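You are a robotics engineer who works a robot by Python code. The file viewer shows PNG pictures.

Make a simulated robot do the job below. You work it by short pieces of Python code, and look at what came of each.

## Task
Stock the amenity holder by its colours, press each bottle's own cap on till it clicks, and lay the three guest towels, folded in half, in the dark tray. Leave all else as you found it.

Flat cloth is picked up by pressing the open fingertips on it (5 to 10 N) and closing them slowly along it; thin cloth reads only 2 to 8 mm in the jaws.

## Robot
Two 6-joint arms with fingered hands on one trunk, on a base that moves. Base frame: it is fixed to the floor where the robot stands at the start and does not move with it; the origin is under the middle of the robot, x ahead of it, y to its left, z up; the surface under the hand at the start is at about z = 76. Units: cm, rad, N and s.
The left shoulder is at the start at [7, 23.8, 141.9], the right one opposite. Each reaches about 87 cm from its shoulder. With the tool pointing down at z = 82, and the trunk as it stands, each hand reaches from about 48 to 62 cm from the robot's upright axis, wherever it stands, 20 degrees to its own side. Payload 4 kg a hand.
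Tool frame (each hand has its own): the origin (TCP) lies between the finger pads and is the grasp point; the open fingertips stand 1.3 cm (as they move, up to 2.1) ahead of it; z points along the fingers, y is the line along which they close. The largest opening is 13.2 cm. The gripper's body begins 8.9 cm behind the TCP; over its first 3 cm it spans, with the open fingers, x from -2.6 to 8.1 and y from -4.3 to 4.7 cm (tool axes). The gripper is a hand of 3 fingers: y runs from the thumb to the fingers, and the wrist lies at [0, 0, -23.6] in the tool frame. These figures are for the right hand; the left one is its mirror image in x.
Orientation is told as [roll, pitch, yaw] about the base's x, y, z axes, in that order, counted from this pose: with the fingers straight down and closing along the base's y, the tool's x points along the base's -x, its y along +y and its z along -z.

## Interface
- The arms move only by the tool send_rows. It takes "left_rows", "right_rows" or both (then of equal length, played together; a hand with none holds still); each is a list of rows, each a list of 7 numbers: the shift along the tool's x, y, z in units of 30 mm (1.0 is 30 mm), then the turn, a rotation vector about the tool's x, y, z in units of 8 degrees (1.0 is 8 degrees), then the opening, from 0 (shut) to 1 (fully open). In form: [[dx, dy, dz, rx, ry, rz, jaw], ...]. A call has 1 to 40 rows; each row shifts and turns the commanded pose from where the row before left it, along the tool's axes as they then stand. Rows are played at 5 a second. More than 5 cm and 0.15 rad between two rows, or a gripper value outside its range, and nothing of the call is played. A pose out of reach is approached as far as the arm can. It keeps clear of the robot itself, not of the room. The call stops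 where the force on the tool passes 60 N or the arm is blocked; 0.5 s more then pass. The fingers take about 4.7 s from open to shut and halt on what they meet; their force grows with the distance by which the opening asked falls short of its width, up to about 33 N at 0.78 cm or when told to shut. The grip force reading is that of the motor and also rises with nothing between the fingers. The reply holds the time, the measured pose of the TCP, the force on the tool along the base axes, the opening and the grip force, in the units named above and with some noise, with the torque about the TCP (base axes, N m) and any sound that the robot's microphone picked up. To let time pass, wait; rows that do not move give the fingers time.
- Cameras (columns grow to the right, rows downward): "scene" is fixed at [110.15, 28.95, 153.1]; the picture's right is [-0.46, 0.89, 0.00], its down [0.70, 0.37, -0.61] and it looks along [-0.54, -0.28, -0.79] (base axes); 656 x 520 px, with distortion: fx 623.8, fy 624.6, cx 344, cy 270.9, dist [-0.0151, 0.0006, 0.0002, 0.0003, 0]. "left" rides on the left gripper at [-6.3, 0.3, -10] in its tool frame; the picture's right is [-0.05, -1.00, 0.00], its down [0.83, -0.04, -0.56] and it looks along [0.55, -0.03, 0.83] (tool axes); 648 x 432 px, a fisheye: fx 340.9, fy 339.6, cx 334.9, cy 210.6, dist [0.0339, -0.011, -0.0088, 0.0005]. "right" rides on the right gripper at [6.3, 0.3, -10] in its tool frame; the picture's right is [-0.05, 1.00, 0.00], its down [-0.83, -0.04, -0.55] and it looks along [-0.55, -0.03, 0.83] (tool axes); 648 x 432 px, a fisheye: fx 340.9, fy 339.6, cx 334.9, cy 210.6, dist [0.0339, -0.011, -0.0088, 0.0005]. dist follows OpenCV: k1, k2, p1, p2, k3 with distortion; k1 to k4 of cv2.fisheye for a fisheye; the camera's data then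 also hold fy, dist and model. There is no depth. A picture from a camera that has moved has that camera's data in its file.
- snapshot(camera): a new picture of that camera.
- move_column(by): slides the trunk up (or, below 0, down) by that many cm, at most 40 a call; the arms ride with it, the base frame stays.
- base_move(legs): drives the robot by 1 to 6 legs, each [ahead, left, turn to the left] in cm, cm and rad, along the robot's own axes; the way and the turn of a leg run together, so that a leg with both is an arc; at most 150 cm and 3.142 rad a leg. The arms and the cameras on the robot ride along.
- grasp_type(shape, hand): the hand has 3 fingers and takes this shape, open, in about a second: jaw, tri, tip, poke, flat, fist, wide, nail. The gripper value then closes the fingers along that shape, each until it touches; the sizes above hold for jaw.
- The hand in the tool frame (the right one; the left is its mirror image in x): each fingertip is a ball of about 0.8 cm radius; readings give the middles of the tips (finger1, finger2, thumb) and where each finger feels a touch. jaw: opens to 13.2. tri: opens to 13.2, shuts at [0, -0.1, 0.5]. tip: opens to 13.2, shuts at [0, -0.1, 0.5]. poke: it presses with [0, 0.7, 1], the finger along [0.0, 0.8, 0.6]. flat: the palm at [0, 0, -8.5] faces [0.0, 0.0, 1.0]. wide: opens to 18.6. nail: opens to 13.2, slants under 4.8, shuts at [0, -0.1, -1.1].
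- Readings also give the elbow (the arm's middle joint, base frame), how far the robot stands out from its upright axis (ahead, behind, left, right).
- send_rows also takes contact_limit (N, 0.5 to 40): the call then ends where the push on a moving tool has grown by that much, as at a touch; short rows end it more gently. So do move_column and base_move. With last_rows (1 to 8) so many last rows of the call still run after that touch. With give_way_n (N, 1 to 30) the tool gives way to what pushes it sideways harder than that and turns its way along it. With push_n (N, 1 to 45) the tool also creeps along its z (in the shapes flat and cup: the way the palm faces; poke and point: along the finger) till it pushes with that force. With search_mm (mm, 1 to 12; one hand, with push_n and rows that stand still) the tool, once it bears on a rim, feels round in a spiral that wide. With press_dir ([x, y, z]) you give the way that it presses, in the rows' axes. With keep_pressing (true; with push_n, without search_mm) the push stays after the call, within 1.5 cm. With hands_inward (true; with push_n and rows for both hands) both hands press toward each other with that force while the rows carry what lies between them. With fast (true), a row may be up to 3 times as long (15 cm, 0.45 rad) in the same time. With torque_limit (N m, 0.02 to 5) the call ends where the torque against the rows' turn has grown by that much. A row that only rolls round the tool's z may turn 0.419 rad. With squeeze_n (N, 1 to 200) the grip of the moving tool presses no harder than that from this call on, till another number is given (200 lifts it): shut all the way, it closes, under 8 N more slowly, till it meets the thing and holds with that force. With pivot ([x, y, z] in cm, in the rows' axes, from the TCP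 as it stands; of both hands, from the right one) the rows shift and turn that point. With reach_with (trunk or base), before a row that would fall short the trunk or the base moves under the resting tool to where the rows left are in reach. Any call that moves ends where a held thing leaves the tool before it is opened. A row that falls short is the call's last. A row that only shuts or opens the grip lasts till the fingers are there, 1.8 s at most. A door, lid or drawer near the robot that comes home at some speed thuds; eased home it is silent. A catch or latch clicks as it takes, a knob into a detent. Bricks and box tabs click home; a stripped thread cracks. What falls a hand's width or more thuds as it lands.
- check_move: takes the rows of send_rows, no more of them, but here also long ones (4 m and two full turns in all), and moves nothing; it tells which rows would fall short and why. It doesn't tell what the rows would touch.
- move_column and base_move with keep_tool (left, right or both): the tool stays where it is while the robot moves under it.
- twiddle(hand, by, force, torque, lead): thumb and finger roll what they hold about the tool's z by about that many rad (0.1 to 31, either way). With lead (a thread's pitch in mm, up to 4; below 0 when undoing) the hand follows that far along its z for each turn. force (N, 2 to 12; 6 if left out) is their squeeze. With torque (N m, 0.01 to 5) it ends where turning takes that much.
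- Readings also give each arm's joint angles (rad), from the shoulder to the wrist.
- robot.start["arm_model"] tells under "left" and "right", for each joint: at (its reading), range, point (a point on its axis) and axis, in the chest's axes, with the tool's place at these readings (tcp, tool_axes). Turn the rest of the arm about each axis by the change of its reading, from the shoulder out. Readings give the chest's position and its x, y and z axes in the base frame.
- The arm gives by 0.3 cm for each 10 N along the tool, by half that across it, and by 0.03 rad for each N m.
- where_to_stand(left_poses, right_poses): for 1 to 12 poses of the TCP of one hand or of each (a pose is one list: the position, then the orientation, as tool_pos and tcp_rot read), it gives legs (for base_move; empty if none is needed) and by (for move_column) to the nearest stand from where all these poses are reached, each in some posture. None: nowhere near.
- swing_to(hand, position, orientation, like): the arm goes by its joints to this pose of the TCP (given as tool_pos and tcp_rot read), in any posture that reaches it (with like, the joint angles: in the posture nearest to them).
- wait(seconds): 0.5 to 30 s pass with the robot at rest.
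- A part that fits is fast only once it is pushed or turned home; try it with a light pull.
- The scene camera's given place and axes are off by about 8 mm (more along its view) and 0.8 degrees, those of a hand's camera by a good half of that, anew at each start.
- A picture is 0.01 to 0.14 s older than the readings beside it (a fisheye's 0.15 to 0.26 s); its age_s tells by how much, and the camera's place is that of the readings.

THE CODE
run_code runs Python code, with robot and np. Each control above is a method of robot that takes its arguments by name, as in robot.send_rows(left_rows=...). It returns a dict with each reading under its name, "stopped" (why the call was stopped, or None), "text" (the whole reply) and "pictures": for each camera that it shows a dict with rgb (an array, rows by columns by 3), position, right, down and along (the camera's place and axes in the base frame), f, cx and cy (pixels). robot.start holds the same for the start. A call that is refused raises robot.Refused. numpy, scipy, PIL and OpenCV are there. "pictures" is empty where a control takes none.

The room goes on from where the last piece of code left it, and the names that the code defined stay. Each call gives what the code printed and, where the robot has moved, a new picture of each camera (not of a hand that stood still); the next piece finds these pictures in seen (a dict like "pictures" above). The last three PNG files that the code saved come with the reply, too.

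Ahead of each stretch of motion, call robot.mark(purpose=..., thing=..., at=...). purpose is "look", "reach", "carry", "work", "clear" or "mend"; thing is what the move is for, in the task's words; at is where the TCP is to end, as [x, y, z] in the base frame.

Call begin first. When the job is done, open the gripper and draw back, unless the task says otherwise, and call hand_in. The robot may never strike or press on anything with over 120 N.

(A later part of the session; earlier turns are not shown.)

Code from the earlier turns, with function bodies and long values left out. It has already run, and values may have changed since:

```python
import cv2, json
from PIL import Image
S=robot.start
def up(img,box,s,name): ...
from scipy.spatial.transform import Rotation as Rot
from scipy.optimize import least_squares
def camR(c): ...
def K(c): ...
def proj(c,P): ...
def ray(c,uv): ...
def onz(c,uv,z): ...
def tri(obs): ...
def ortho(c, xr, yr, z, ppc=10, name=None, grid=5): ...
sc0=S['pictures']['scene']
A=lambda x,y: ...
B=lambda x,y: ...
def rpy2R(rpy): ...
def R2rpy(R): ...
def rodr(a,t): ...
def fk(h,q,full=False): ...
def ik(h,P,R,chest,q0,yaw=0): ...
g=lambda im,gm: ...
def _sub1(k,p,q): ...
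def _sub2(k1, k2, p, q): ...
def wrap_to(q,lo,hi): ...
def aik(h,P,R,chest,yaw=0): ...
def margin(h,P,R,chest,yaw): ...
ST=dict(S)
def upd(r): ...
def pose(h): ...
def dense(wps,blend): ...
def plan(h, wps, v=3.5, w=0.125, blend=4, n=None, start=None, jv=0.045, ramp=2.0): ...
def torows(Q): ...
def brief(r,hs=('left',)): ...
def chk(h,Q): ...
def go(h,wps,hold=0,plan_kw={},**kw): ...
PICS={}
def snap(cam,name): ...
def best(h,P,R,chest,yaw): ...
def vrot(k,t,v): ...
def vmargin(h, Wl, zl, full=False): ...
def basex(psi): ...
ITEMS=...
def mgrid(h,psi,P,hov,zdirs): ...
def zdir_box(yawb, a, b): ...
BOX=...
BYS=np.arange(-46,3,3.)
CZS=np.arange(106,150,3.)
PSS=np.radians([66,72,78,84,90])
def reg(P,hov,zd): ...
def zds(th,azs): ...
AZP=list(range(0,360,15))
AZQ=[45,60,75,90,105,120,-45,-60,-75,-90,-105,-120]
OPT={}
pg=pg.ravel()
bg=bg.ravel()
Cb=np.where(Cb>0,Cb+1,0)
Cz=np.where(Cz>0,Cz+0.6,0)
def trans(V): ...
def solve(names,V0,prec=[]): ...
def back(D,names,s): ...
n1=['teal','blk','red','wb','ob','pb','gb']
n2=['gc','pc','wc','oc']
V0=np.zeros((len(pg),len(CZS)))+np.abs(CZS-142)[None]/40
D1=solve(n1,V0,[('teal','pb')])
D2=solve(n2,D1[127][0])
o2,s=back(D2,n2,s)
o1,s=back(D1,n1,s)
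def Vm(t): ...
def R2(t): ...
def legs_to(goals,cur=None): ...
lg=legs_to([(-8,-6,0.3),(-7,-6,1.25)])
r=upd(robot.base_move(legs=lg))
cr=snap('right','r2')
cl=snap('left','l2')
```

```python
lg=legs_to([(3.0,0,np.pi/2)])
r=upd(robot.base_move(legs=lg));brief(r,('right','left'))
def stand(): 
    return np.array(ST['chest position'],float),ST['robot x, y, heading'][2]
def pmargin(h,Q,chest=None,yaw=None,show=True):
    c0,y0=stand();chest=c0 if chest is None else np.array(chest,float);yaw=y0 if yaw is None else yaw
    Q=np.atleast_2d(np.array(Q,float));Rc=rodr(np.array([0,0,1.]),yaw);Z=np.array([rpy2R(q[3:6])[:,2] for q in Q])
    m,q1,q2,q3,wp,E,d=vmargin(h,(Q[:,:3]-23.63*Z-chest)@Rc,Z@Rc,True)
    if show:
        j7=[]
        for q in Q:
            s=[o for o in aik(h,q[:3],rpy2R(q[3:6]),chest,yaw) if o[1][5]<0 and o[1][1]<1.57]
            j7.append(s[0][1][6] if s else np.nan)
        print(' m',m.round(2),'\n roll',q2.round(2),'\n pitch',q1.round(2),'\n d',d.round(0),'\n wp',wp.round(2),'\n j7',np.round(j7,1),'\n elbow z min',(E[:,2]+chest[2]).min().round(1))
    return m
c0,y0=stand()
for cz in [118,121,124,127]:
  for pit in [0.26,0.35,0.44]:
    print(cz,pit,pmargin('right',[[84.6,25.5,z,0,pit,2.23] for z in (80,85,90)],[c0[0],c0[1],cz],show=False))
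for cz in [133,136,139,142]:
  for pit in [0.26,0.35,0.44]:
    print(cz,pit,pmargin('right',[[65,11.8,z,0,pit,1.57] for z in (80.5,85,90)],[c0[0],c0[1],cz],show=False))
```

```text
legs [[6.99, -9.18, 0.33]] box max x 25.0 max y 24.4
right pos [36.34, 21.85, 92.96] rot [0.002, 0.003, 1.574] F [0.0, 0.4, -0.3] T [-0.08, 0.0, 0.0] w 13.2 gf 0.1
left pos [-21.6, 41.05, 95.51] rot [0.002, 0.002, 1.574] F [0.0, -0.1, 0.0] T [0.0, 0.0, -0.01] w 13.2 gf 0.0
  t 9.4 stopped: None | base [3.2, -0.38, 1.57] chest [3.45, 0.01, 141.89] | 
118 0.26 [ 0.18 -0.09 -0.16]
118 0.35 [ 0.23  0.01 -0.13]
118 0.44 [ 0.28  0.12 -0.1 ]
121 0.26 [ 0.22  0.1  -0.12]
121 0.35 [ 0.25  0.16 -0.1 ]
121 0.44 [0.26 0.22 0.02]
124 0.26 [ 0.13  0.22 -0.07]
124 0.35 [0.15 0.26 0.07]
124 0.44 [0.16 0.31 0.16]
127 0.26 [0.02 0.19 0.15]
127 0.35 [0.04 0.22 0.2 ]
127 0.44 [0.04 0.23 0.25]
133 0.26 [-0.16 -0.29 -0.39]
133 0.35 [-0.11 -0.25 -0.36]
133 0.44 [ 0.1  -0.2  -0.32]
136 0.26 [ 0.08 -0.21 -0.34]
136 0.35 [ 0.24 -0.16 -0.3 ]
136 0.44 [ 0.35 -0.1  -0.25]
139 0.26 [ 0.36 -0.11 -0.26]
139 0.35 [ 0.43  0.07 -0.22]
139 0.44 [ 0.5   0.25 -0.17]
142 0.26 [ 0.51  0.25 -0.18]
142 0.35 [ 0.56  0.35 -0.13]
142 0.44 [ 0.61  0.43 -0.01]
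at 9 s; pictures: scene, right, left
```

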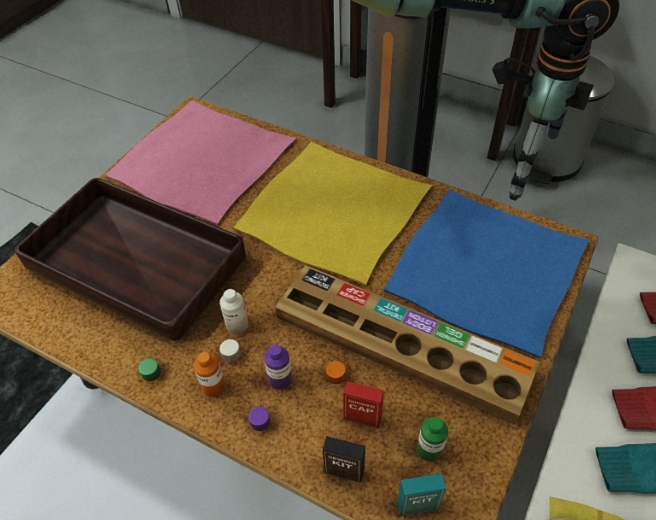

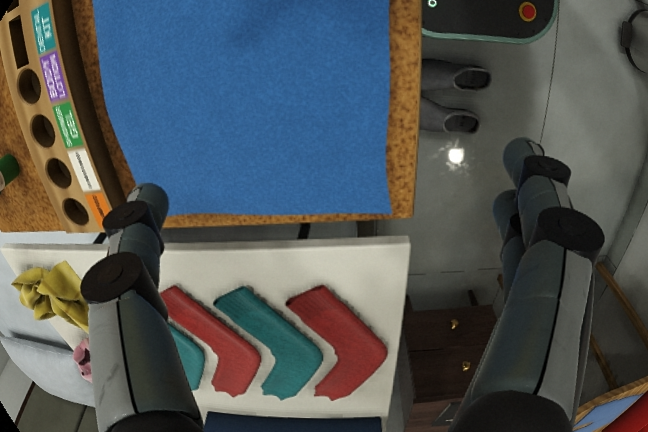

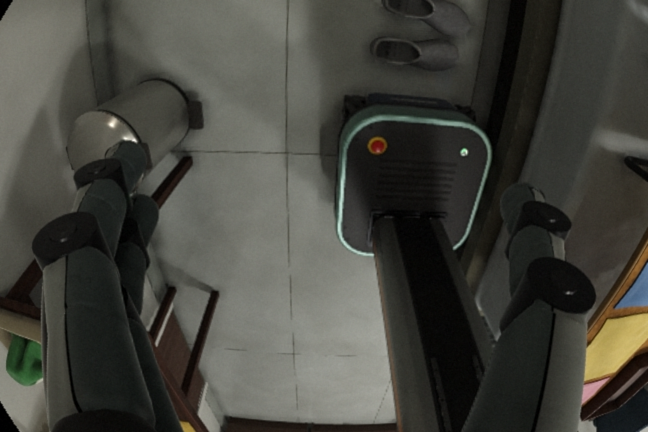

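```python
cr=snap('right','r3');cr['stand']=2
w1=[[50,25,95,0,0.2,1.57,0.9],[66,24,96,0,0.35,1.57,0.8]]
Q1=plan('right',w1,blend=8);pmargin('right',Q1);print(chk('right',Q1))
w2=[[76,25.5,101,0,0.35,1.95,0.6],[84.6,25.5,106,0,0.35,2.23,0.4]]
Q2=plan('right',w2,blend=8,start=w1[-1]);pmargin('right',Q2);print(chk('right',np.r_[Q1,Q2[1:]]))
```

```text
m [ 0.18  0.2   0.24  0.25 -0.04 -0.08 -0.09 -0.09 -0.09 -0.07  0.11  0.15] 
 roll [0.79 0.85 1.03 1.25 1.54 1.57 1.57 1.57 1.57 1.57 1.39 1.35] 
 pitch [-0.72 -0.72 -0.72 -0.75 -0.85 -0.83 -0.8  -0.78 -0.77 -0.76 -0.55 -0.5 ] 
 d [31. 31. 33. 35. 37. 39. 42. 44. 47. 49. 51. 52.] 
 wp [1.45 1.43 1.34 1.21 0.99 0.99 1.03 1.06 1.09 1.13 1.34 1.39] 
 j7 [-1.1 -1.  -1.  -1.  -0.9  nan  nan  nan  nan  nan -1.7 -1.7] 
 elbow z min 123.0
right hand would fall short: row 4, 5, 6, 7, 8, 9, 10, 11 (row 4: the arm can't take that pose from this posture; short by 1.9 cm and 0.017 rad; another posture of the arm reaches the last pose; with reach_with the robot looks for a place from which the rows are in reach)
right fingertips at the last pose, as now bent (base frame): [[58.5, 22.6, 96.0], [58.5, 24.8, 95.2], [73.4, 23.7, 95.8]]
 m [0.15 0.14 0.12 0.11 0.09 0.09 0.09 0.09 0.11 0.13 0.15 0.16] 
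 roll [1.35 1.36 1.38 1.39 1.41 1.41 1.41 1.41 1.39 1.37 1.35 1.34] 
 pitch [-0.5  -0.5  -0.49 -0.47 -0.45 -0.42 -0.38 -0.32 -0.25 -0.17 -0.09 -0.07] 
 d [52. 52. 53. 54. 55. 55. 56. 57. 58. 59. 59. 60.] 
 wp [1.39 1.39 1.39 1.4  1.4  1.41 1.42 1.43 1.44 1.46 1.48 1.48] 
 j7 [-1.7 -1.7 -1.8 -2.  -2.1 -2.2 -2.3 -2.4 -2.6 -2.7 -2.8 -2.8] 
 elbow z min 134.4
right hand would fall short: row 4, 5, 6, 7, 8, 9, 10, 11, 12, 13, 14, 15, 16, 17, 18, 19, 20, 21, 22 (row 4: the arm can't take that pose from this posture; short by 1.9 cm and 0.017 rad; another posture of the arm reaches the last pose; with reach_with the robot looks for a place from which the rows are in reach)
right fingertips at the last pose, as now bent (base frame): [[79.4, 19.8, 106.1], [78.0, 21.6, 105.2], [90.5, 29.9, 105.8]]
at 9 s; pictures: scene
```

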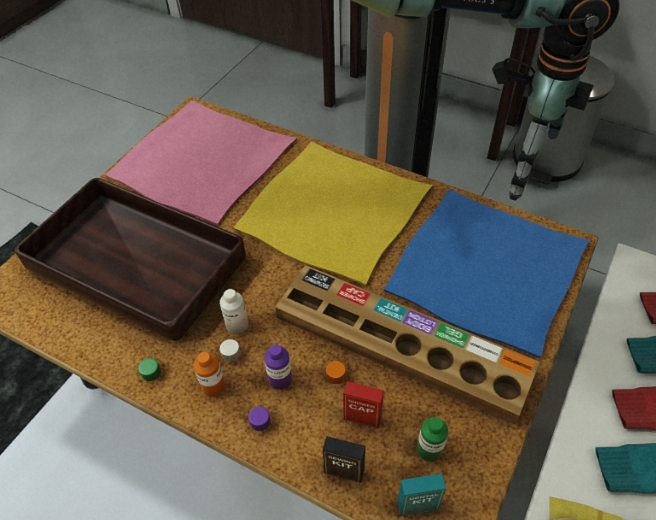

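```python
w1=[[49,29,93,0,0.25,1.57,0.92],[66,25,94,0,0.35,1.57,0.85]]
Q1=plan('right',w1,blend=8);m=pmargin('right',Q1);t=chk('right',Q1);print(t)
pmargin('right',[[84.6,25.5,z,0,0.35,2.23] for z in (80,85,90)],[3.45,0,125])
if 'every row' in t and m.min()>0.05:
    robot.mark(purpose="reach",thing="dental kit",at=[84.6,25.5,90])
    go('right',w1,plan_kw=dict(blend=8));c=snap('right','r4');c['stand']=2
    up(c['rgb'],(0,0,648,432),2,'a.png')
    ortho(c,(50,92),(-10,40),78,22,'b.png');
```

```text
m [0.18 0.2  0.28 0.39 0.47 0.44 0.43 0.41 0.36 0.33 0.33 0.33] 
 roll [0.79 0.83 0.91 0.96 0.98 1.   1.04 1.09 1.14 1.17 1.17 1.17] 
 pitch [-0.72 -0.7  -0.64 -0.55 -0.46 -0.4  -0.36 -0.35 -0.36 -0.35 -0.33 -0.31] 
 d [31. 32. 34. 37. 40. 43. 45. 47. 49. 51. 53. 53.] 
 wp [1.45 1.45 1.45 1.48 1.53 1.56 1.57 1.55 1.52 1.51 1.52 1.52] 
 j7 [-1.1 -1.1 -1.1 -1.1 -1.2 -1.3 -1.4 -1.5 -1.6 -1.7 -1.8 -1.8] 
 elbow z min 123.0
every row is in reach
right fingertips at the last pose, as now bent (base frame): [[58.5, 23.6, 94.1], [58.5, 25.8, 93.2], [73.4, 24.7, 93.8]]
 m [0.11 0.28 0.12] 
 roll [1.07 1.21 1.38] 
 pitch [ 0.26  0.08 -0.1 ] 
 d [62. 61. 60.] 
 wp [1.38 1.46 1.48] 
 j7 [-3.  -2.9 -2.8] 
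 elbow z min 111.0
right pos [65.9, 24.94, 94.13] rot [-0.005, 0.347, 1.566] F [-0.1, -0.2, -0.2] T [0.01, -0.01, 0.01] w 11.18 gf 0.1
  t 12.7 stopped: None | base [3.22, -0.38, 1.57] chest [3.44, -0.07, 141.89] | right joints allow a turn about the tool's z of: [4.712, -1.222]
at 13 s; pictures: scene, right, a.png, b.png
```

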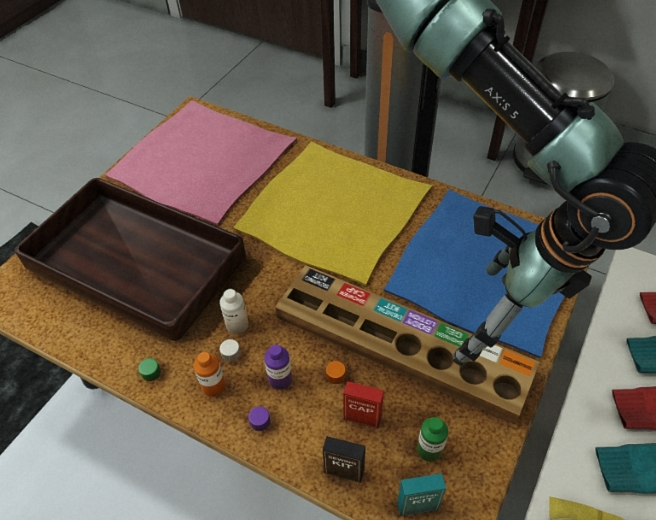

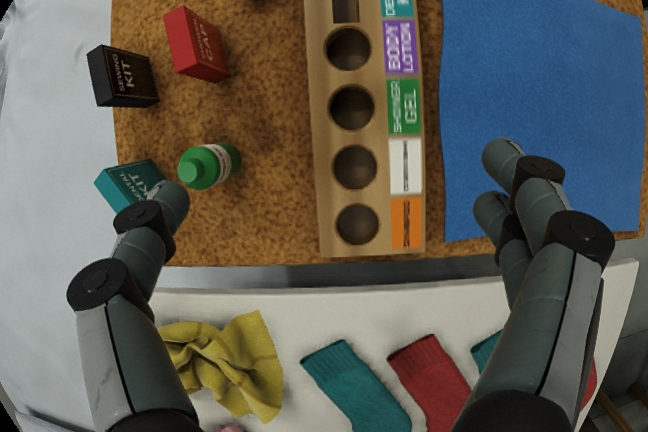

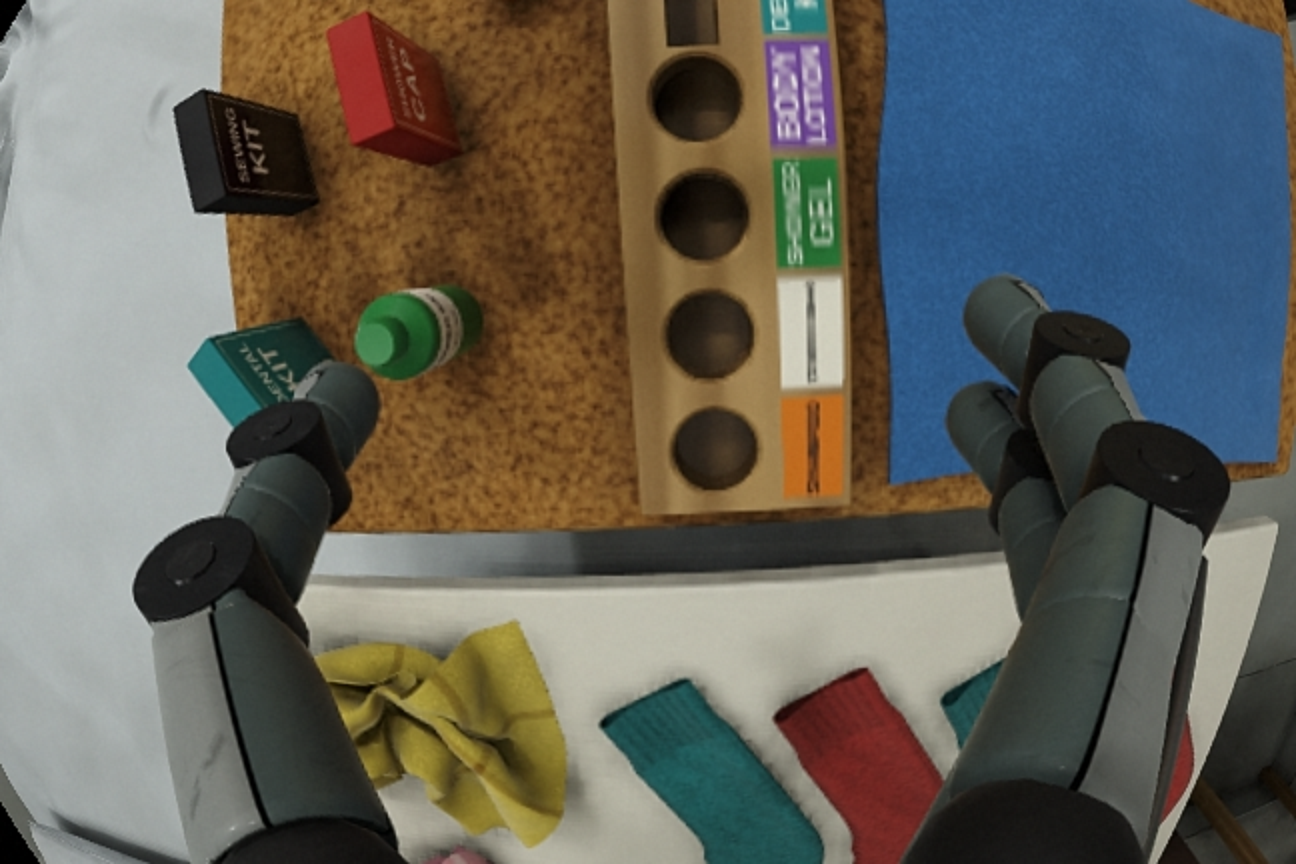

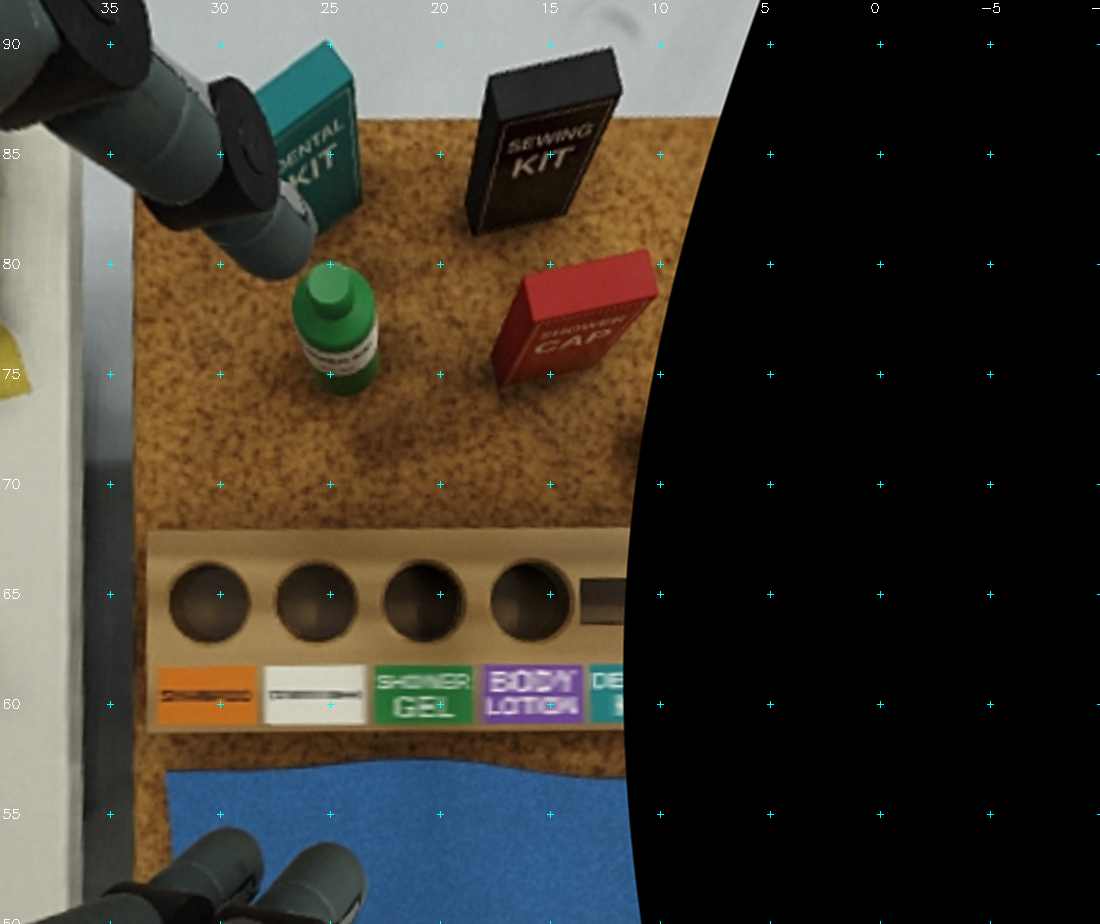

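```python
w2=[[76,26,99,0,0.35,1.9,0.62],[84.2,25.6,105.5,0,0.35,2.2,0.4]]
Q2=plan('right',w2,blend=8);m=pmargin('right',Q2);t=chk('right',Q2);print(t)
pmargin('right',[[84.2,25.6,z,0,0.35,2.2] for z in (80,83,86.5)],[3.45,0,122.9])
if 'every row' in t and m.min()>0.05:
    go('right',w2,plan_kw=dict(blend=8));c=snap('right','r5');c['stand']=2;c['tips']=ST['right_fingertips']
    print(ST['right_joint angles'],ST['right_fingertips'])
    up(c['rgb'],(0,0,648,432),2,'a.png')
```

```text
m [0.32 0.31 0.3  0.29 0.28 0.26 0.25 0.24 0.22 0.21 0.2  0.19 0.18 0.18] 
 roll [1.18 1.19 1.2  1.21 1.22 1.24 1.25 1.26 1.28 1.29 1.3  1.31 1.32 1.32] 
 pitch [-0.33 -0.32 -0.31 -0.28 -0.26 -0.23 -0.21 -0.19 -0.16 -0.14 -0.11 -0.07 -0.04 -0.03] 
 d [53. 53. 54. 55. 55. 56. 57. 57. 58. 58. 59. 59. 60. 60.] 
 wp [1.51 1.51 1.52 1.52 1.52 1.52 1.52 1.52 1.52 1.51 1.51 1.5  1.5  1.5 ] 
 j7 [-1.8 -1.8 -1.9 -2.  -2.  -2.1 -2.2 -2.3 -2.4 -2.5 -2.6 -2.7 -2.8 -2.8] 
 elbow z min 129.4
every row is in reach
right fingertips at the last pose, as now bent (base frame): [[79.7, 20.7, 105.4], [78.4, 22.5, 104.6], [89.6, 29.3, 105.0]]
 m [0.19 0.29 0.18] 
 roll [1.12 1.21 1.32] 
 pitch [ 0.18  0.08 -0.04] 
 d [62. 61. 60.] 
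 wp [1.44 1.48 1.5 ] 
 j7 [-2.9 -2.9 -2.8] 
 elbow z min 109.9
right pos [84.28, 25.63, 105.38] rot [0.003, 0.347, 2.204] F [-0.1, 0.3, -0.3] T [-0.09, -0.01, -0.01] w 5.02 gf 0.1
  t 15.8 stopped: None | base [3.21, -0.38, 1.57] chest [3.48, -0.06, 141.89] | right joints allow a turn about the tool's z of: [5.76, -0.175]
[-0.075, 1.342, 0.0, 0.906, 1.103, -1.478, -2.812] [[1.17, 3.24, 0.45], [-1.27, 3.16, 0.5], [0.03, -3.3, 0.45]]
at 16 s; pictures: scene, right, a.png
```

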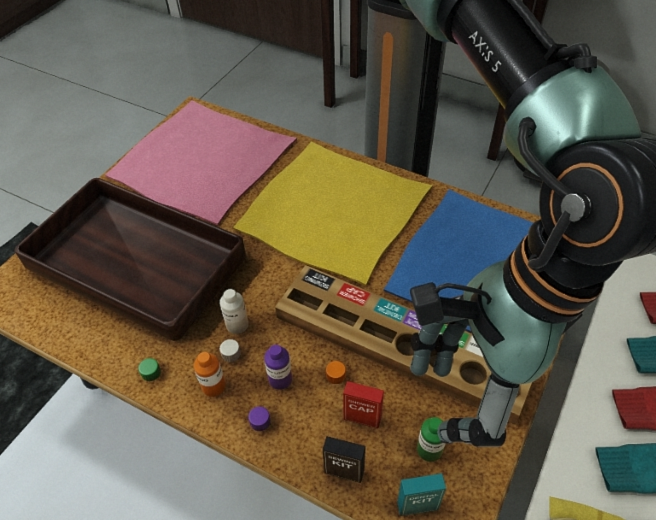

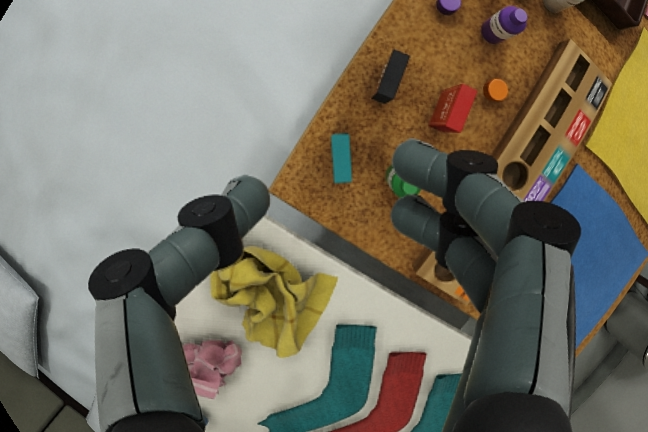

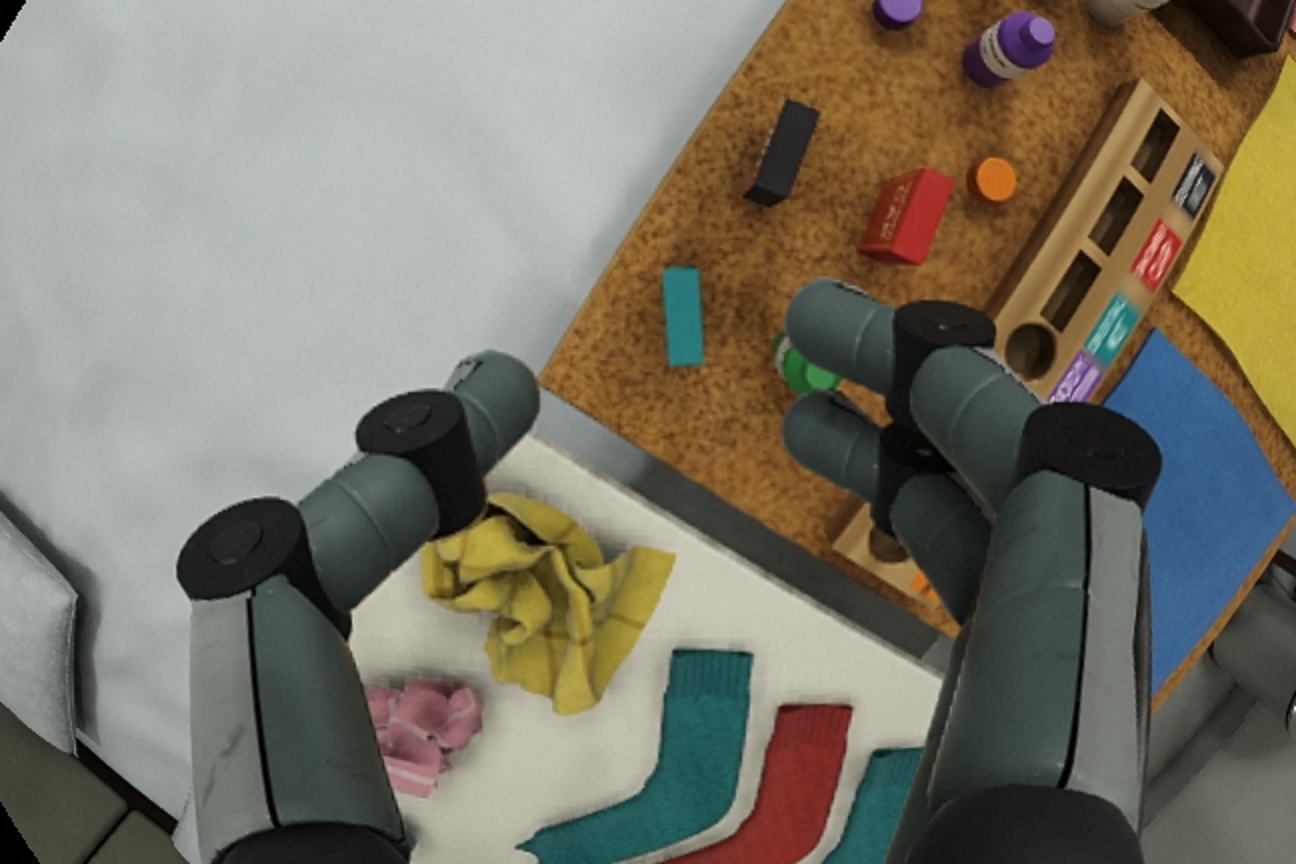

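```python
r=upd(robot.move_column(by=-18.5));brief(r,('right',))
c=snap('right','r6');c['stand']=2;c['tips']=ST['right_fingertips'];cs=snap('scene','s6')
up(c['rgb'],(0,0,648,432),2,'a.png')
```

```text
right pos [84.21, 25.57, 86.95] rot [0.005, 0.349, 2.203] F [0.1, 0.3, 0.0] T [-0.08, 0.02, -0.02] w 5.28 gf 0.1
  t 18.6 stopped: None | base [3.21, -0.38, 1.57] chest [3.44, -0.1, 123.44] |
at 19 s; pictures: scene, right, left, a.png
```

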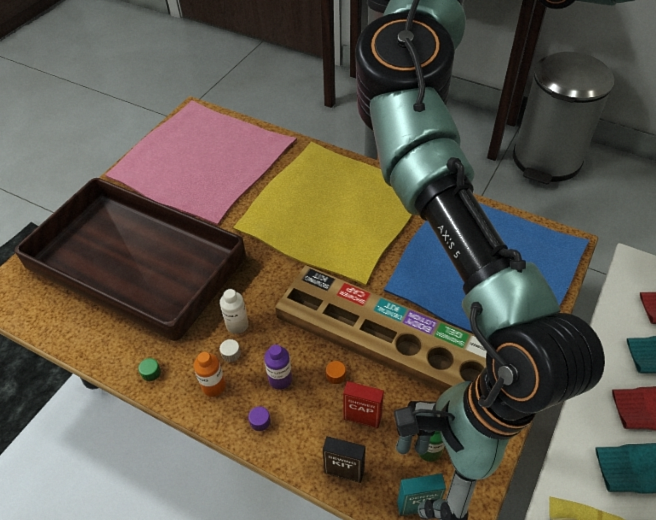

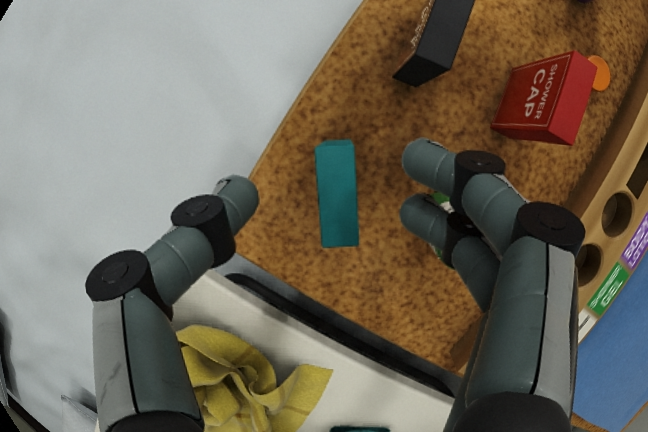

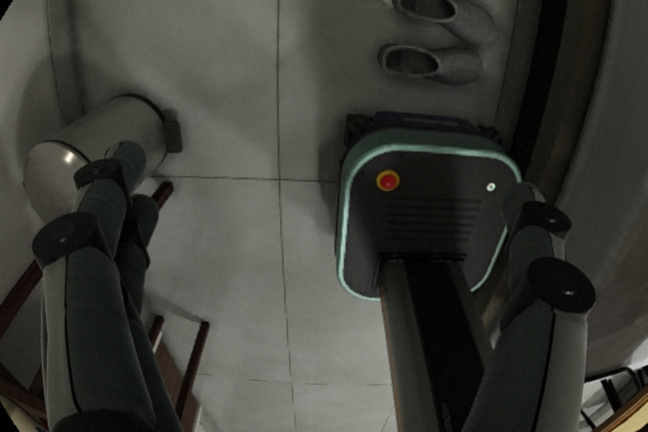

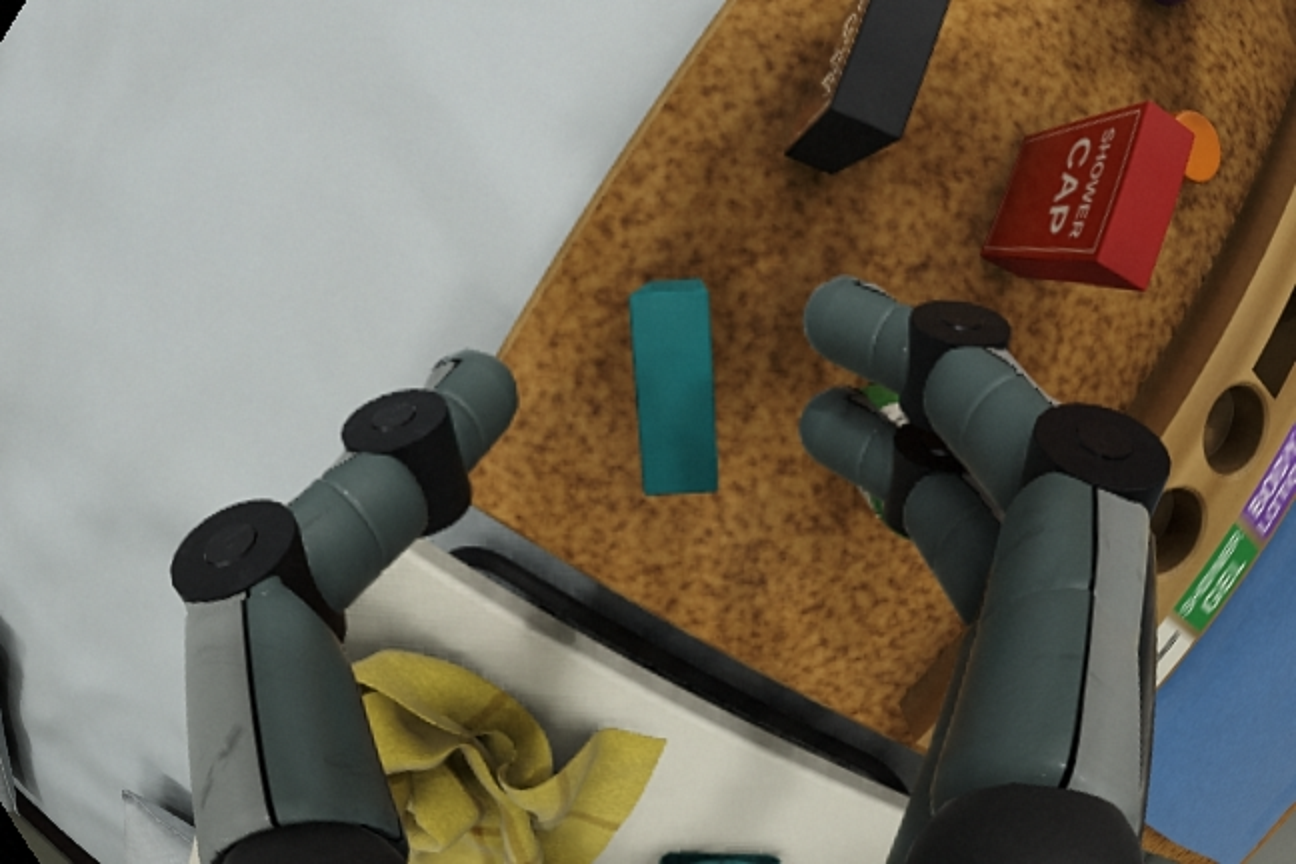

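```python
for n in ('r0','r1'): PICS[n]['stand']=0
CAL={'right':np.zeros(6),'scene':np.zeros(6),'left':np.zeros(6),'zt':75.5,'stand':{},'pic':{}}
def adj(c,cal=None,name=None):
    cal=CAL if cal is None else cal
    x=cal[c['cam']];R=camR(c);d=dict(c)
    pos=np.array(c['position'],float)+R.T@x[:3];R=(R.T@Rot.from_rotvec(x[3:]).as_matrix()).T
    s=cal['stand'].get(c.get('stand'))
    if s is not None:
        Rz=rodr(np.array([0,0,1.]),s[2]);o=np.array([65,10,0.]);pos=Rz@(pos-o)+o+[s[0],s[1],0];R=R@Rz.T
    e=cal['pic'].get(name)
    if e is not None:
        pos=pos+e[:3];R=R@Rot.from_rotvec(e[3:]).as_matrix().T
    d['position']=pos;d['right'],d['down'],d['along']=R;return d
def C(n): return adj(PICS[n],name=n)
XR=(28,90);YR=(-49,36);PPC=10
def corkmask(im):
    hsv=cv2.cvtColor(cv2.GaussianBlur(im,(0,0),1.5),cv2.COLOR_RGB2HSV)
    m=((hsv[...,0]>=10)&(hsv[...,0]<=21)&(hsv[...,1]>135)&(hsv[...,2]>35)).astype(np.uint8)
    return cv2.morphologyEx(m,cv2.MORPH_CLOSE,np.ones((5,5),np.uint8))
def prep(n):
    c=C(n);im=ortho(c,XR,YR,CAL['zt'],PPC,grid=0);m=corkmask(im)
    gr=np.log(im[...,:2].astype(np.float32).mean(-1)+8);gr=cv2.GaussianBlur(gr,(0,0),1.0)-cv2.GaussianBlur(gr,(0,0),6)
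    return c,gr,m
def match(pa,pb,sr=22,hp=14,step=14,thr=0.6):
    ca,ga,ma=pa;cb,gb,mb=pb;out=[];H,W=ga.shape
    for i in range(hp+sr,H-hp-sr,step):
        for j in range(hp+sr,W-hp-sr,step):
            if ma[i-hp:i+hp+1,j-hp:j+hp+1].mean()<0.99 or mb[i-hp:i+hp+1,j-hp:j+hp+1].mean()<0.5: continue
            T=ga[i-hp:i+hp+1,j-hp:j+hp+1]
            if T.std()<0.015: continue
            Rr=cv2.matchTemplate(gb[i-hp-sr:i+hp+sr+1,j-hp-sr:j+hp+sr+1],T,cv2.TM_CCOEFF_NORMED)
            a,b=np.unravel_index(Rr.argmax(),Rr.shape)
            if Rr[a,b]<thr or min(a,b)==0 or max(a,b)==2*sr: continue
            i2,j2=i+a-sr,j+b-sr
            if mb[i2-hp:i2+hp+1,j2-hp:j2+hp+1].mean()<0.99: continue
            da=0.5*(Rr[a-1,b]-Rr[a+1,b])/(Rr[a-1,b]-2*Rr[a,b]+Rr[a+1,b]);db=0.5*(Rr[a,b-1]-Rr[a,b+1])/(Rr[a,b-1]-2*Rr[a,b]+Rr[a,b+1])
            out.append([XR[1]-i/PPC,YR[1]-j/PPC,XR[1]-(i2+da)/PPC,YR[1]-(j2+db)/PPC,Rr[a,b]])
    out=np.array(out).reshape(-1,5)
    if len(out)>=4:
        M,inl=cv2.estimateAffine2D(out[:,:2].astype(np.float32),out[:,2:4].astype(np.float32),ransacReprojThreshold=0.2)
        out=out[inl.ravel()>0] if inl is not None else out[:0]
    if len(out)<4: return None
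    z=np.full(len(out),CAL['zt'])
    return proj(ca,np.c_[out[:,:2],z]),proj(cb,np.c_[out[:,2:4],z]),(out[:,2:4]-out[:,:2])
import itertools
def allmatch(names,**kw):
    P={n:prep(n) for n in names};MM={}
    for a,b in itertools.combinations(names,2):
        m=match(P[a],P[b],**kw)
        if m is not None: MM[a,b]=m;print(a,b,len(m[0]),m[2].mean(0),m[2].std(0))
    return MM
names=['s0','r0','r1','r2','r3','r4','r5','r6']
MM=allmatch(names)
```

```text
s0 r0 68 [-1.42  0.4 ] [0.12 0.53]
s0 r2 43 [-1.76  0.23] [0.22 0.14]
s0 r3 23 [-1.62  0.47] [0.08 0.05]
s0 r4 55 [-1.3   0.15] [0.05 0.04]
s0 r5 89 [-1.31 -0.41] [0.12 0.26]
s0 r6 49 [-1.44 -0.12] [0.14 0.31]
r0 r1 6 [0.41 0.63] [0.45 0.38]
r0 r2 40 [-0.1   0.13] [0.19 0.06]
r0 r3 13 [-0.18 -0.73] [0.08 0.1 ]
r0 r4 25 [ 0.08 -0.99] [0.03 0.1 ]
r0 r5 35 [-0.09 -1.19] [0.1 0.1]
r0 r6 11 [-0.01 -1.1 ] [0.02 0.04]
r2 r5 49 [ 0.41 -1.02] [0.49 0.35]
r2 r6 4 [ 0.21 -0.14] [0.6  0.78]
r3 r4 27 [ 0.29 -0.32] [0.1  0.08]
r3 r5 14 [ 0.35 -0.55] [0.11 0.03]
r3 r6 17 [ 0.28 -0.33] [0.12 0.1 ]
r4 r5 30 [-0.03 -0.31] [0.05 0.04]
r4 r6 28 [-0.03 -0.05] [0.06 0.04]
r5 r6 57 [-0.01  0.17] [0.08 0.08]
at 19 s; pictures: none, as the robot has not moved
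```

```python
PTS=[]  # lists of (name,uv) of the same 3-D point
TIPOBS=[]
def toolR(c): return rpy2R(c['tr'])
def ba(MM,names,stands,verbose=True,picsig=(0.04,0.0012),standsig=(0.3,0.3,0.004)):
    hn=[n for n in names if PICS[n]['cam']=='right']
    def unpack(x):
        cal={'right':x[:6],'scene':x[6:12],'left':np.zeros(6),'zt':x[12],'tipr':x[13],'stand':{},'pic':{}};k=14
        for s in stands: cal['stand'][s]=x[k:k+3];k+=3
        for n in hn: cal['pic'][n]=x[k:k+6];k+=6
        return cal
    def res(x,parts=False):
        cal=unpack(x);cs={n:adj(PICS[n],cal,n) for n in names};out=[];info={}
        for (a,b),m in MM.items():
            if a not in cs or b not in cs: continue
            d=(onz(cs[a],m[0],cal['zt'])-onz(cs[b],m[1],cal['zt']))[:,:2];info[a,b]=d
            out.append(d.ravel()/0.04*min(1,np.sqrt(25/len(d))))
        for ob in PTS:
            ob=[(cs[n],uv) for n,uv in ob];P,_=tri(ob)
            for c,uv in ob: out.append((proj(c,P)[0]-uv)/0.7)
        for n,ti,uv in TIPOBS:
            c=PICS[n];cc=adj(dict(c,stand=None),cal);P=c['tp']+toolR(c)@np.array(c['tips'][ti]);v=P-cc['position'];D=np.linalg.norm(v)
            e=np.arccos(ray(cc,uv)@v/D)*D-cal['tipr'];info[n,ti]=e;out.append(e/0.04*np.sqrt(3/len(e)))
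        out.append(x[:6]/np.r_[[0.3]*3,[0.005]*3]);out.append(x[6:12]/np.r_[[0.6,0.6,1.0],[0.01]*3]);out.append([(x[12]-75.7)/1,(x[13]-0.8)/0.05])
        for s in stands: out.append(cal['stand'][s]/np.array(standsig))
        for n in hn: out.append(cal['pic'][n]/np.r_[[picsig[0]]*3,[picsig[1]]*3])
        return info if parts else np.concatenate(out)
    x0=np.zeros(14+3*len(stands)+6*len(hn));x0[12]=CAL['zt'];x0[13]=0.8;x0[:6]=CAL['right'];x0[6:12]=CAL['scene']
    s=least_squares(res,x0,loss='soft_l1',f_scale=1.5,x_scale='jac',max_nfev=40);cal=unpack(s.x)
    sd=np.sqrt(np.diag(np.linalg.inv(s.jac.T@s.jac)))
    if verbose:
        print('right',cal['right'][:3],np.degrees(cal['right'][3:]),'sd',sd[:3],np.degrees(sd[3:6]));print('scene',cal['scene'][:3],np.degrees(cal['scene'][3:]));print('zt %.2f sd %.2f tipr %.2f'%(cal['zt'],sd[12],cal['tipr']))
        for k,v in cal['stand'].items(): print('stand',k,v[:2],np.degrees(v[2]).round(2))
        for k,v in cal['pic'].items(): print(k,v[:3],np.degrees(v[3:]))
        print({k:round(float(np.sqrt((v**2).mean())),2) for k,v in res(s.x,True).items()})
    return cal
MM={k:v for k,v in MM.items() if len(v[0])>8}
CAL=ba(MM,names,[0,1])
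MM=allmatch(names,sr=6,thr=0.55);MM={k:v for k,v in MM.items() if len(v[0])>8}
CAL=ba(MM,names,[0,1])
def draw(c,pts,box=None,s=3,name='a.png',col=(0,255,255),gm=1.0,lines=()):
    box=box or (0,0,c['rgb'].shape[1],c['rgb'].shape[0]);im=np.array(Image.fromarray(g(c['rgb'],gm)).crop(box).resize(((box[2]-box[0])*s,(box[3]-box[1])*s),Image.BICUBIC))
    f=lambda P:((proj(c,P)+0.5-box[:2])*s-0.5)
    for P in pts:
        for u in f(P): cv2.circle(im,(int(round(u[0])),int(round(u[1]))),1,col,-1)
    for P in lines:
        cv2.polylines(im,[np.round(f(P)*16).astype(np.int32)],False,col,1,cv2.LINE_AA,4)
    Image.fromarray(im).save(name);return im
def ballring(c,P,r,n=40):
    v=P-c['position'];D=np.linalg.norm(v);v=v/D;a=np.cross(v,c['down']);a/=np.linalg.norm(a);b=np.cross(v,a);t=np.linspace(0,2*np.pi,n,endpoint=False)
    return P-v*r*r/D+r*np.sqrt(1-r*r/D/D)*(np.outer(np.cos(t),a)+np.outer(np.sin(t),b))
PICS['r0']['tips']=S['right_fingertips']
for n,f in (('r6','a.png'),('r0','b.png')):
    c=adj(dict(PICS[n],stand=None));draw(c,[ballring(c,c['tp']+toolR(c)@np.array(t),0.8) for t in c['tips']],(100,110,560,270),3,f,gm=0.7)
```

```text
right [ 0.34  0.23 -0.26] [-0.19 -0.91  0.12] sd [0.12 0.13 0.22] [0.05 0.07 0.11]
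scene [ 1.36 -0.12 -0.02] [ 0.72 -0.33  0.04]
zt 76.24 sd 0.23 tipr 0.80
stand 0 [0.12 0.58] -0.0
stand 1 [0.14 0.31] 0.02
r0 [ 0.    0.01 -0.03] [-0.03 -0.04  0.  ]
r1 [ 0.  0. -0.] [ 0.  0. -0.]
r2 [0.   0.   0.01] [-0.02 -0.02  0.01]
r3 [-0.04 -0.03  0.03] [ 0.01 -0.04  0.03]
r4 [ 0.04  0.01 -0.05] [-0.03  0.01 -0.01]
r5 [-0.09 -0.03 -0.03] [ 0.05 -0.01 -0.13]
r6 [0.07 0.04 0.07] [-0.08  0.04  0.  ]
{('s0', 'r0'): 0.03, ('s0', 'r2'): 0.03, ('s0', 'r3'): 0.02, ('s0', 'r4'): 0.01, ('s0', 'r5'): 0.03, ('s0', 'r6'): 0.03, ('r0', 'r2'): 0.02, ('r0', 'r3'): 0.02, ('r0', 'r4'): 0.01, ('r0', 'r5'): 0.03, ('r0', 'r6'): 0.02, ('r2', 'r5'): 0.03, ('r3', 'r4'): 0.02, ('r3', 'r5'): 0.01, ('r3', 'r6'): 0.02, ('r4', 'r5'): 0.01, ('r4', 'r6'): 0.01, ('r5', 'r6'): 0.02}
s0 r0 106 [-0.01 -0.  ] [0.04 0.02]
s0 r2 50 [-0.01 -0.  ] [0.02 0.02]
s0 r3 22 [0. 0.] [0.02 0.01]
s0 r4 60 [-0.  0.] [0.01 0.01]
s0 r5 111 [0.01 0.  ] [0.02 0.02]
s0 r6 50 [-0.   -0.01] [0.02 0.03]
r0 r1 8 [-0.39 -0.24] [0.05 0.12]
r0 r2 41 [-0.   -0.01] [0.02 0.02]
r0 r3 16 [ 0.01 -0.  ] [0.03 0.01]
r0 r4 27 [-0.01 -0.01] [0.01 0.01]
r0 r5 38 [-0.  0.] [0.03 0.02]
r0 r6 15 [-0. -0.] [0.02 0.02]
r1 r2 4 [-0.03 -0.02] [0.09 0.18]
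r1 r3 6 [0.44 0.36] [0.09 0.05]
r2 r5 49 [-0.  0.] [0.03 0.03]
r2 r6 5 [0.02 0.01] [0.06 0.02]
r3 r4 27 [-0.  0.] [0.02 0.01]
r3 r5 17 [0. 0.] [0.01 0.01]
r3 r6 19 [-0.  0.] [0.01 0.01]
r4 r5 32 [-0.01 -0.  ] [0.02 0.01]
r4 r6 28 [-0. -0.] [0.01 0.01]
r5 r6 59 [0. 0.] [0.03 0.02]
right [ 0.33  0.2  -0.25] [-0.21 -0.91  0.11] sd [0.12 0.13 0.22] [0.05 0.07 0.11]
scene [ 1.41 -0.14 -0.01] [ 0.69 -0.37  0.03]
zt 76.23 sd 0.23 tipr 0.80
stand 0 [0.15 0.58] 0.02
stand 1 [0.16 0.3 ] 0.05
r0 [ 0.    0.01 -0.02] [-0.03 -0.05  0.  ]
r1 [ 0. -0. -0.] [ 0. -0. -0.]
r2 [0.   0.   0.01] [-0.03 -0.02  0.01]
r3 [-0.04 -0.03  0.02] [ 0.02 -0.04  0.02]
r4 [ 0.04  0.01 -0.06] [-0.03 -0.    0.  ]
r5 [-0.08 -0.03 -0.03] [ 0.03  0.01 -0.12]
r6 [0.06 0.04 0.08] [-0.09  0.04  0.  ]
{('s0', 'r0'): 0.03, ('s0', 'r2'): 0.02, ('s0', 'r3'): 0.02, ('s0', 'r4'): 0.01, ('s0', 'r5'): 0.03, ('s0', 'r6'): 0.03, ('r0', 'r2'): 0.02, ('r0', 'r3'): 0.02, ('r0', 'r4'): 0.01, ('r0', 'r5'): 0.02, ('r0', 'r6'): 0.02, ('r2', 'r5'): 0.03, ('r3', 'r4'): 0.01, ('r3', 'r5'): 0.01, ('r3', 'r6'): 0.01, ('r4', 'r5'): 0.02, ('r4', 'r6'): 0.01, ('r5', 'r6'): 0.03}
at 19 s; pictures: a.png, b.png
```

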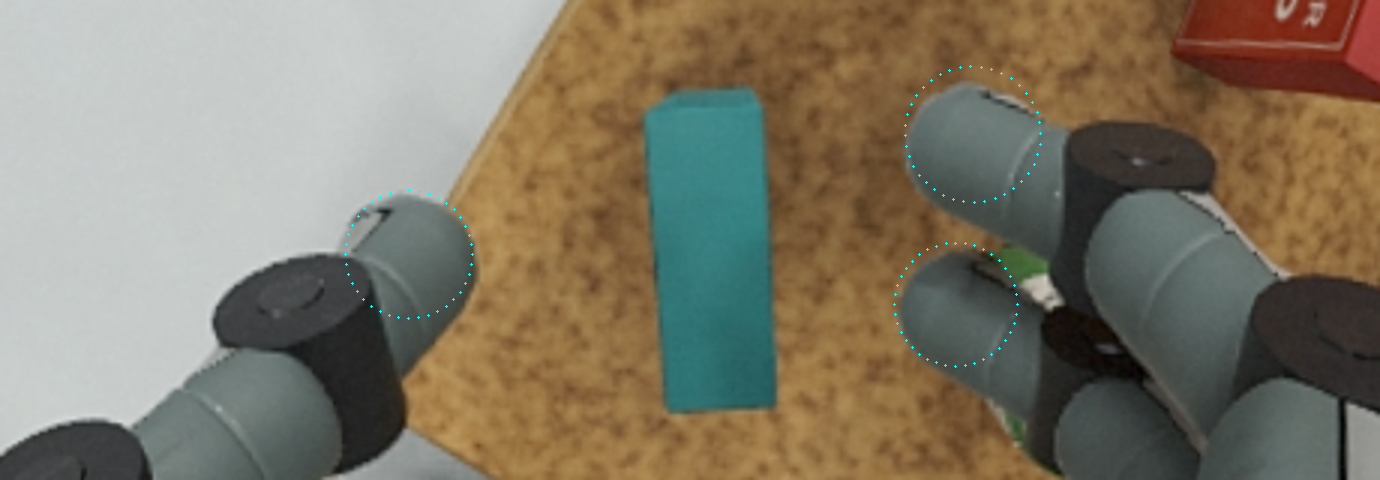

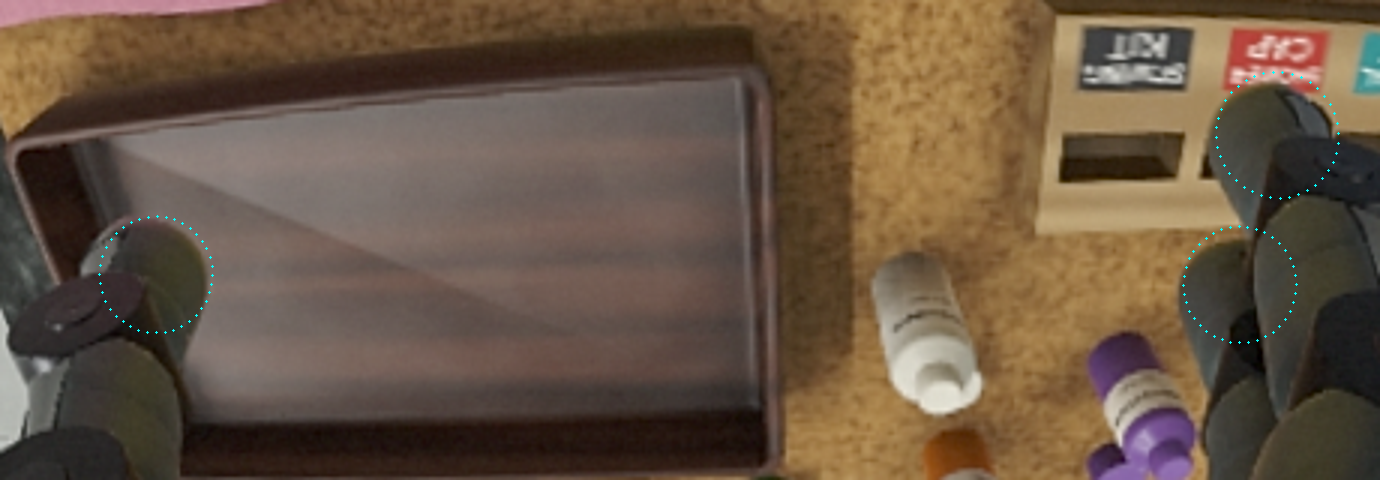

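```python
from scipy.ndimage import map_coordinates
def samp(img,uv):
    return np.stack([map_coordinates(img[...,k].astype(np.float32),[uv[...,1],uv[...,0]],order=1,mode='nearest') for k in range(3)],-1)
def edge_along(img,p,nrm,rng=6,sig=0.8):
    # strongest colour edge along p + t*nrm
    t=np.arange(-rng,rng+.01,0.25);uv=p[:,None,:]+t[None,:,None]*nrm[:,None,:]
    v=samp(cv2.GaussianBlur(img,(0,0),sig*0.6),uv);gd=np.linalg.norm(v[:,4:]-v[:,:-4],axis=-1);tt=t[2:-2]
    k=gd.argmax(1);w=np.exp(-0.5*((tt[None]-tt[k][:,None])/0.9)**2)*gd**2;te=(w*tt).sum(1)/w.sum(1)
    return p+te[:,None]*nrm,gd.max(1),te
def tipobs(n,ti,a0,a1):
    c=adj(dict(PICS[n],stand=None));P=c['tp']+toolR(c)@np.array(c['tips'][ti]);cen=proj(c,P)[0];ring=proj(c,ballring(c,P,0.8,48));d=ring-cen
    ang=np.degrees(np.arctan2(-d[:,1],d[:,0]));k=((ang-a0)%360)<=(a1-a0)
    e,gm,te=edge_along(c['rgb'],ring[k],d[k]/np.linalg.norm(d[k],axis=1)[:,None],7)
    return e[gm>12]
r=robot.snapshot(camera='right');print([k for k in r.keys()][:40])
TIPOBS=[]
for n,ti,a0,a1 in [('r6',0,95,235),('r6',1,110,235),('r6',2,-25,100),('r5',0,95,190),('r5',1,130,235),('r5',2,10,100),('r0',1,110,185),('r0',2,0,100),('r0',0,130,190)]:
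    TIPOBS.append((n,ti,tipobs(n,ti,a0,a1)))
CAL=ba(MM,names,[0,1])
ims=[]
for n in ('r6','r5','r0'):
    c=adj(dict(PICS[n],stand=None));im=draw(c,[ballring(c,c['tp']+toolR(c)@np.array(t),CAL['tipr']) for t in c['tips']],(100,120,560,250),3,'a.png',gm=0.7)
    for m,ti,e in TIPOBS:
        if m==n:
            for u in (e+.5-[100,120])*3-.5: cv2.circle(im,(int(round(u[0])),int(round(u[1]))),1,(255,0,0),-1)
    ims.append(im)
Image.fromarray(np.vstack(ims)).save('a.png')
```

```text
['stopped', 'text', 'taken', 'pictures']
right [ 0.32  0.08 -0.38] [-0.23 -0.9   0.09] sd [0.02 0.02 0.06] [0.05 0.05 0.07]
scene [ 1.24 -0.19 -0.17] [ 0.7  -0.37  0.01]
zt 76.25 sd 0.08 tipr 0.80
stand 0 [0.32 0.37] 0.03
stand 1 [0.19 0.27] 0.06
r0 [ 0.    0.01 -0.  ] [-0.02 -0.06  0.  ]
r1 [ 0.  0. -0.] [-0.  0. -0.]
r2 [0.   0.   0.02] [-0.03 -0.03  0.01]
r3 [-0.05 -0.03  0.03] [ 0.03 -0.05  0.03]
r4 [ 0.07  0.01 -0.08] [-0.03 -0.01  0.  ]
r5 [-0.09 -0.04 -0.03] [ 0.04  0.01 -0.12]
r6 [0.04 0.03 0.04] [-0.09  0.03  0.  ]
{('s0', 'r0'): 0.03, ('s0', 'r2'): 0.02, ('s0', 'r3'): 0.02, ('s0', 'r4'): 0.01, ('s0', 'r5'): 0.03, ('s0', 'r6'): 0.03, ('r0', 'r2'): 0.02, ('r0', 'r3'): 0.02, ('r0', 'r4'): 0.01, ('r0', 'r5'): 0.02, ('r0', 'r6'): 0.02, ('r2', 'r5'): 0.03, ('r3', 'r4'): 0.01, ('r3', 'r5'): 0.01, ('r3', 'r6'): 0.01, ('r4', 'r5'): 0.02, ('r4', 'r6'): 0.01, ('r5', 'r6'): 0.03, ('r6', 0): 0.04, ('r6', 1): 0.08, ('r6', 2): 0.04, ('r5', 0): 0.06, ('r5', 1): 0.02, ('r5', 2): 0.07, ('r0', 1): 0.09, ('r0', 2): 0.08, ('r0', 0): 0.05}
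at 19 s; pictures: a.png
```

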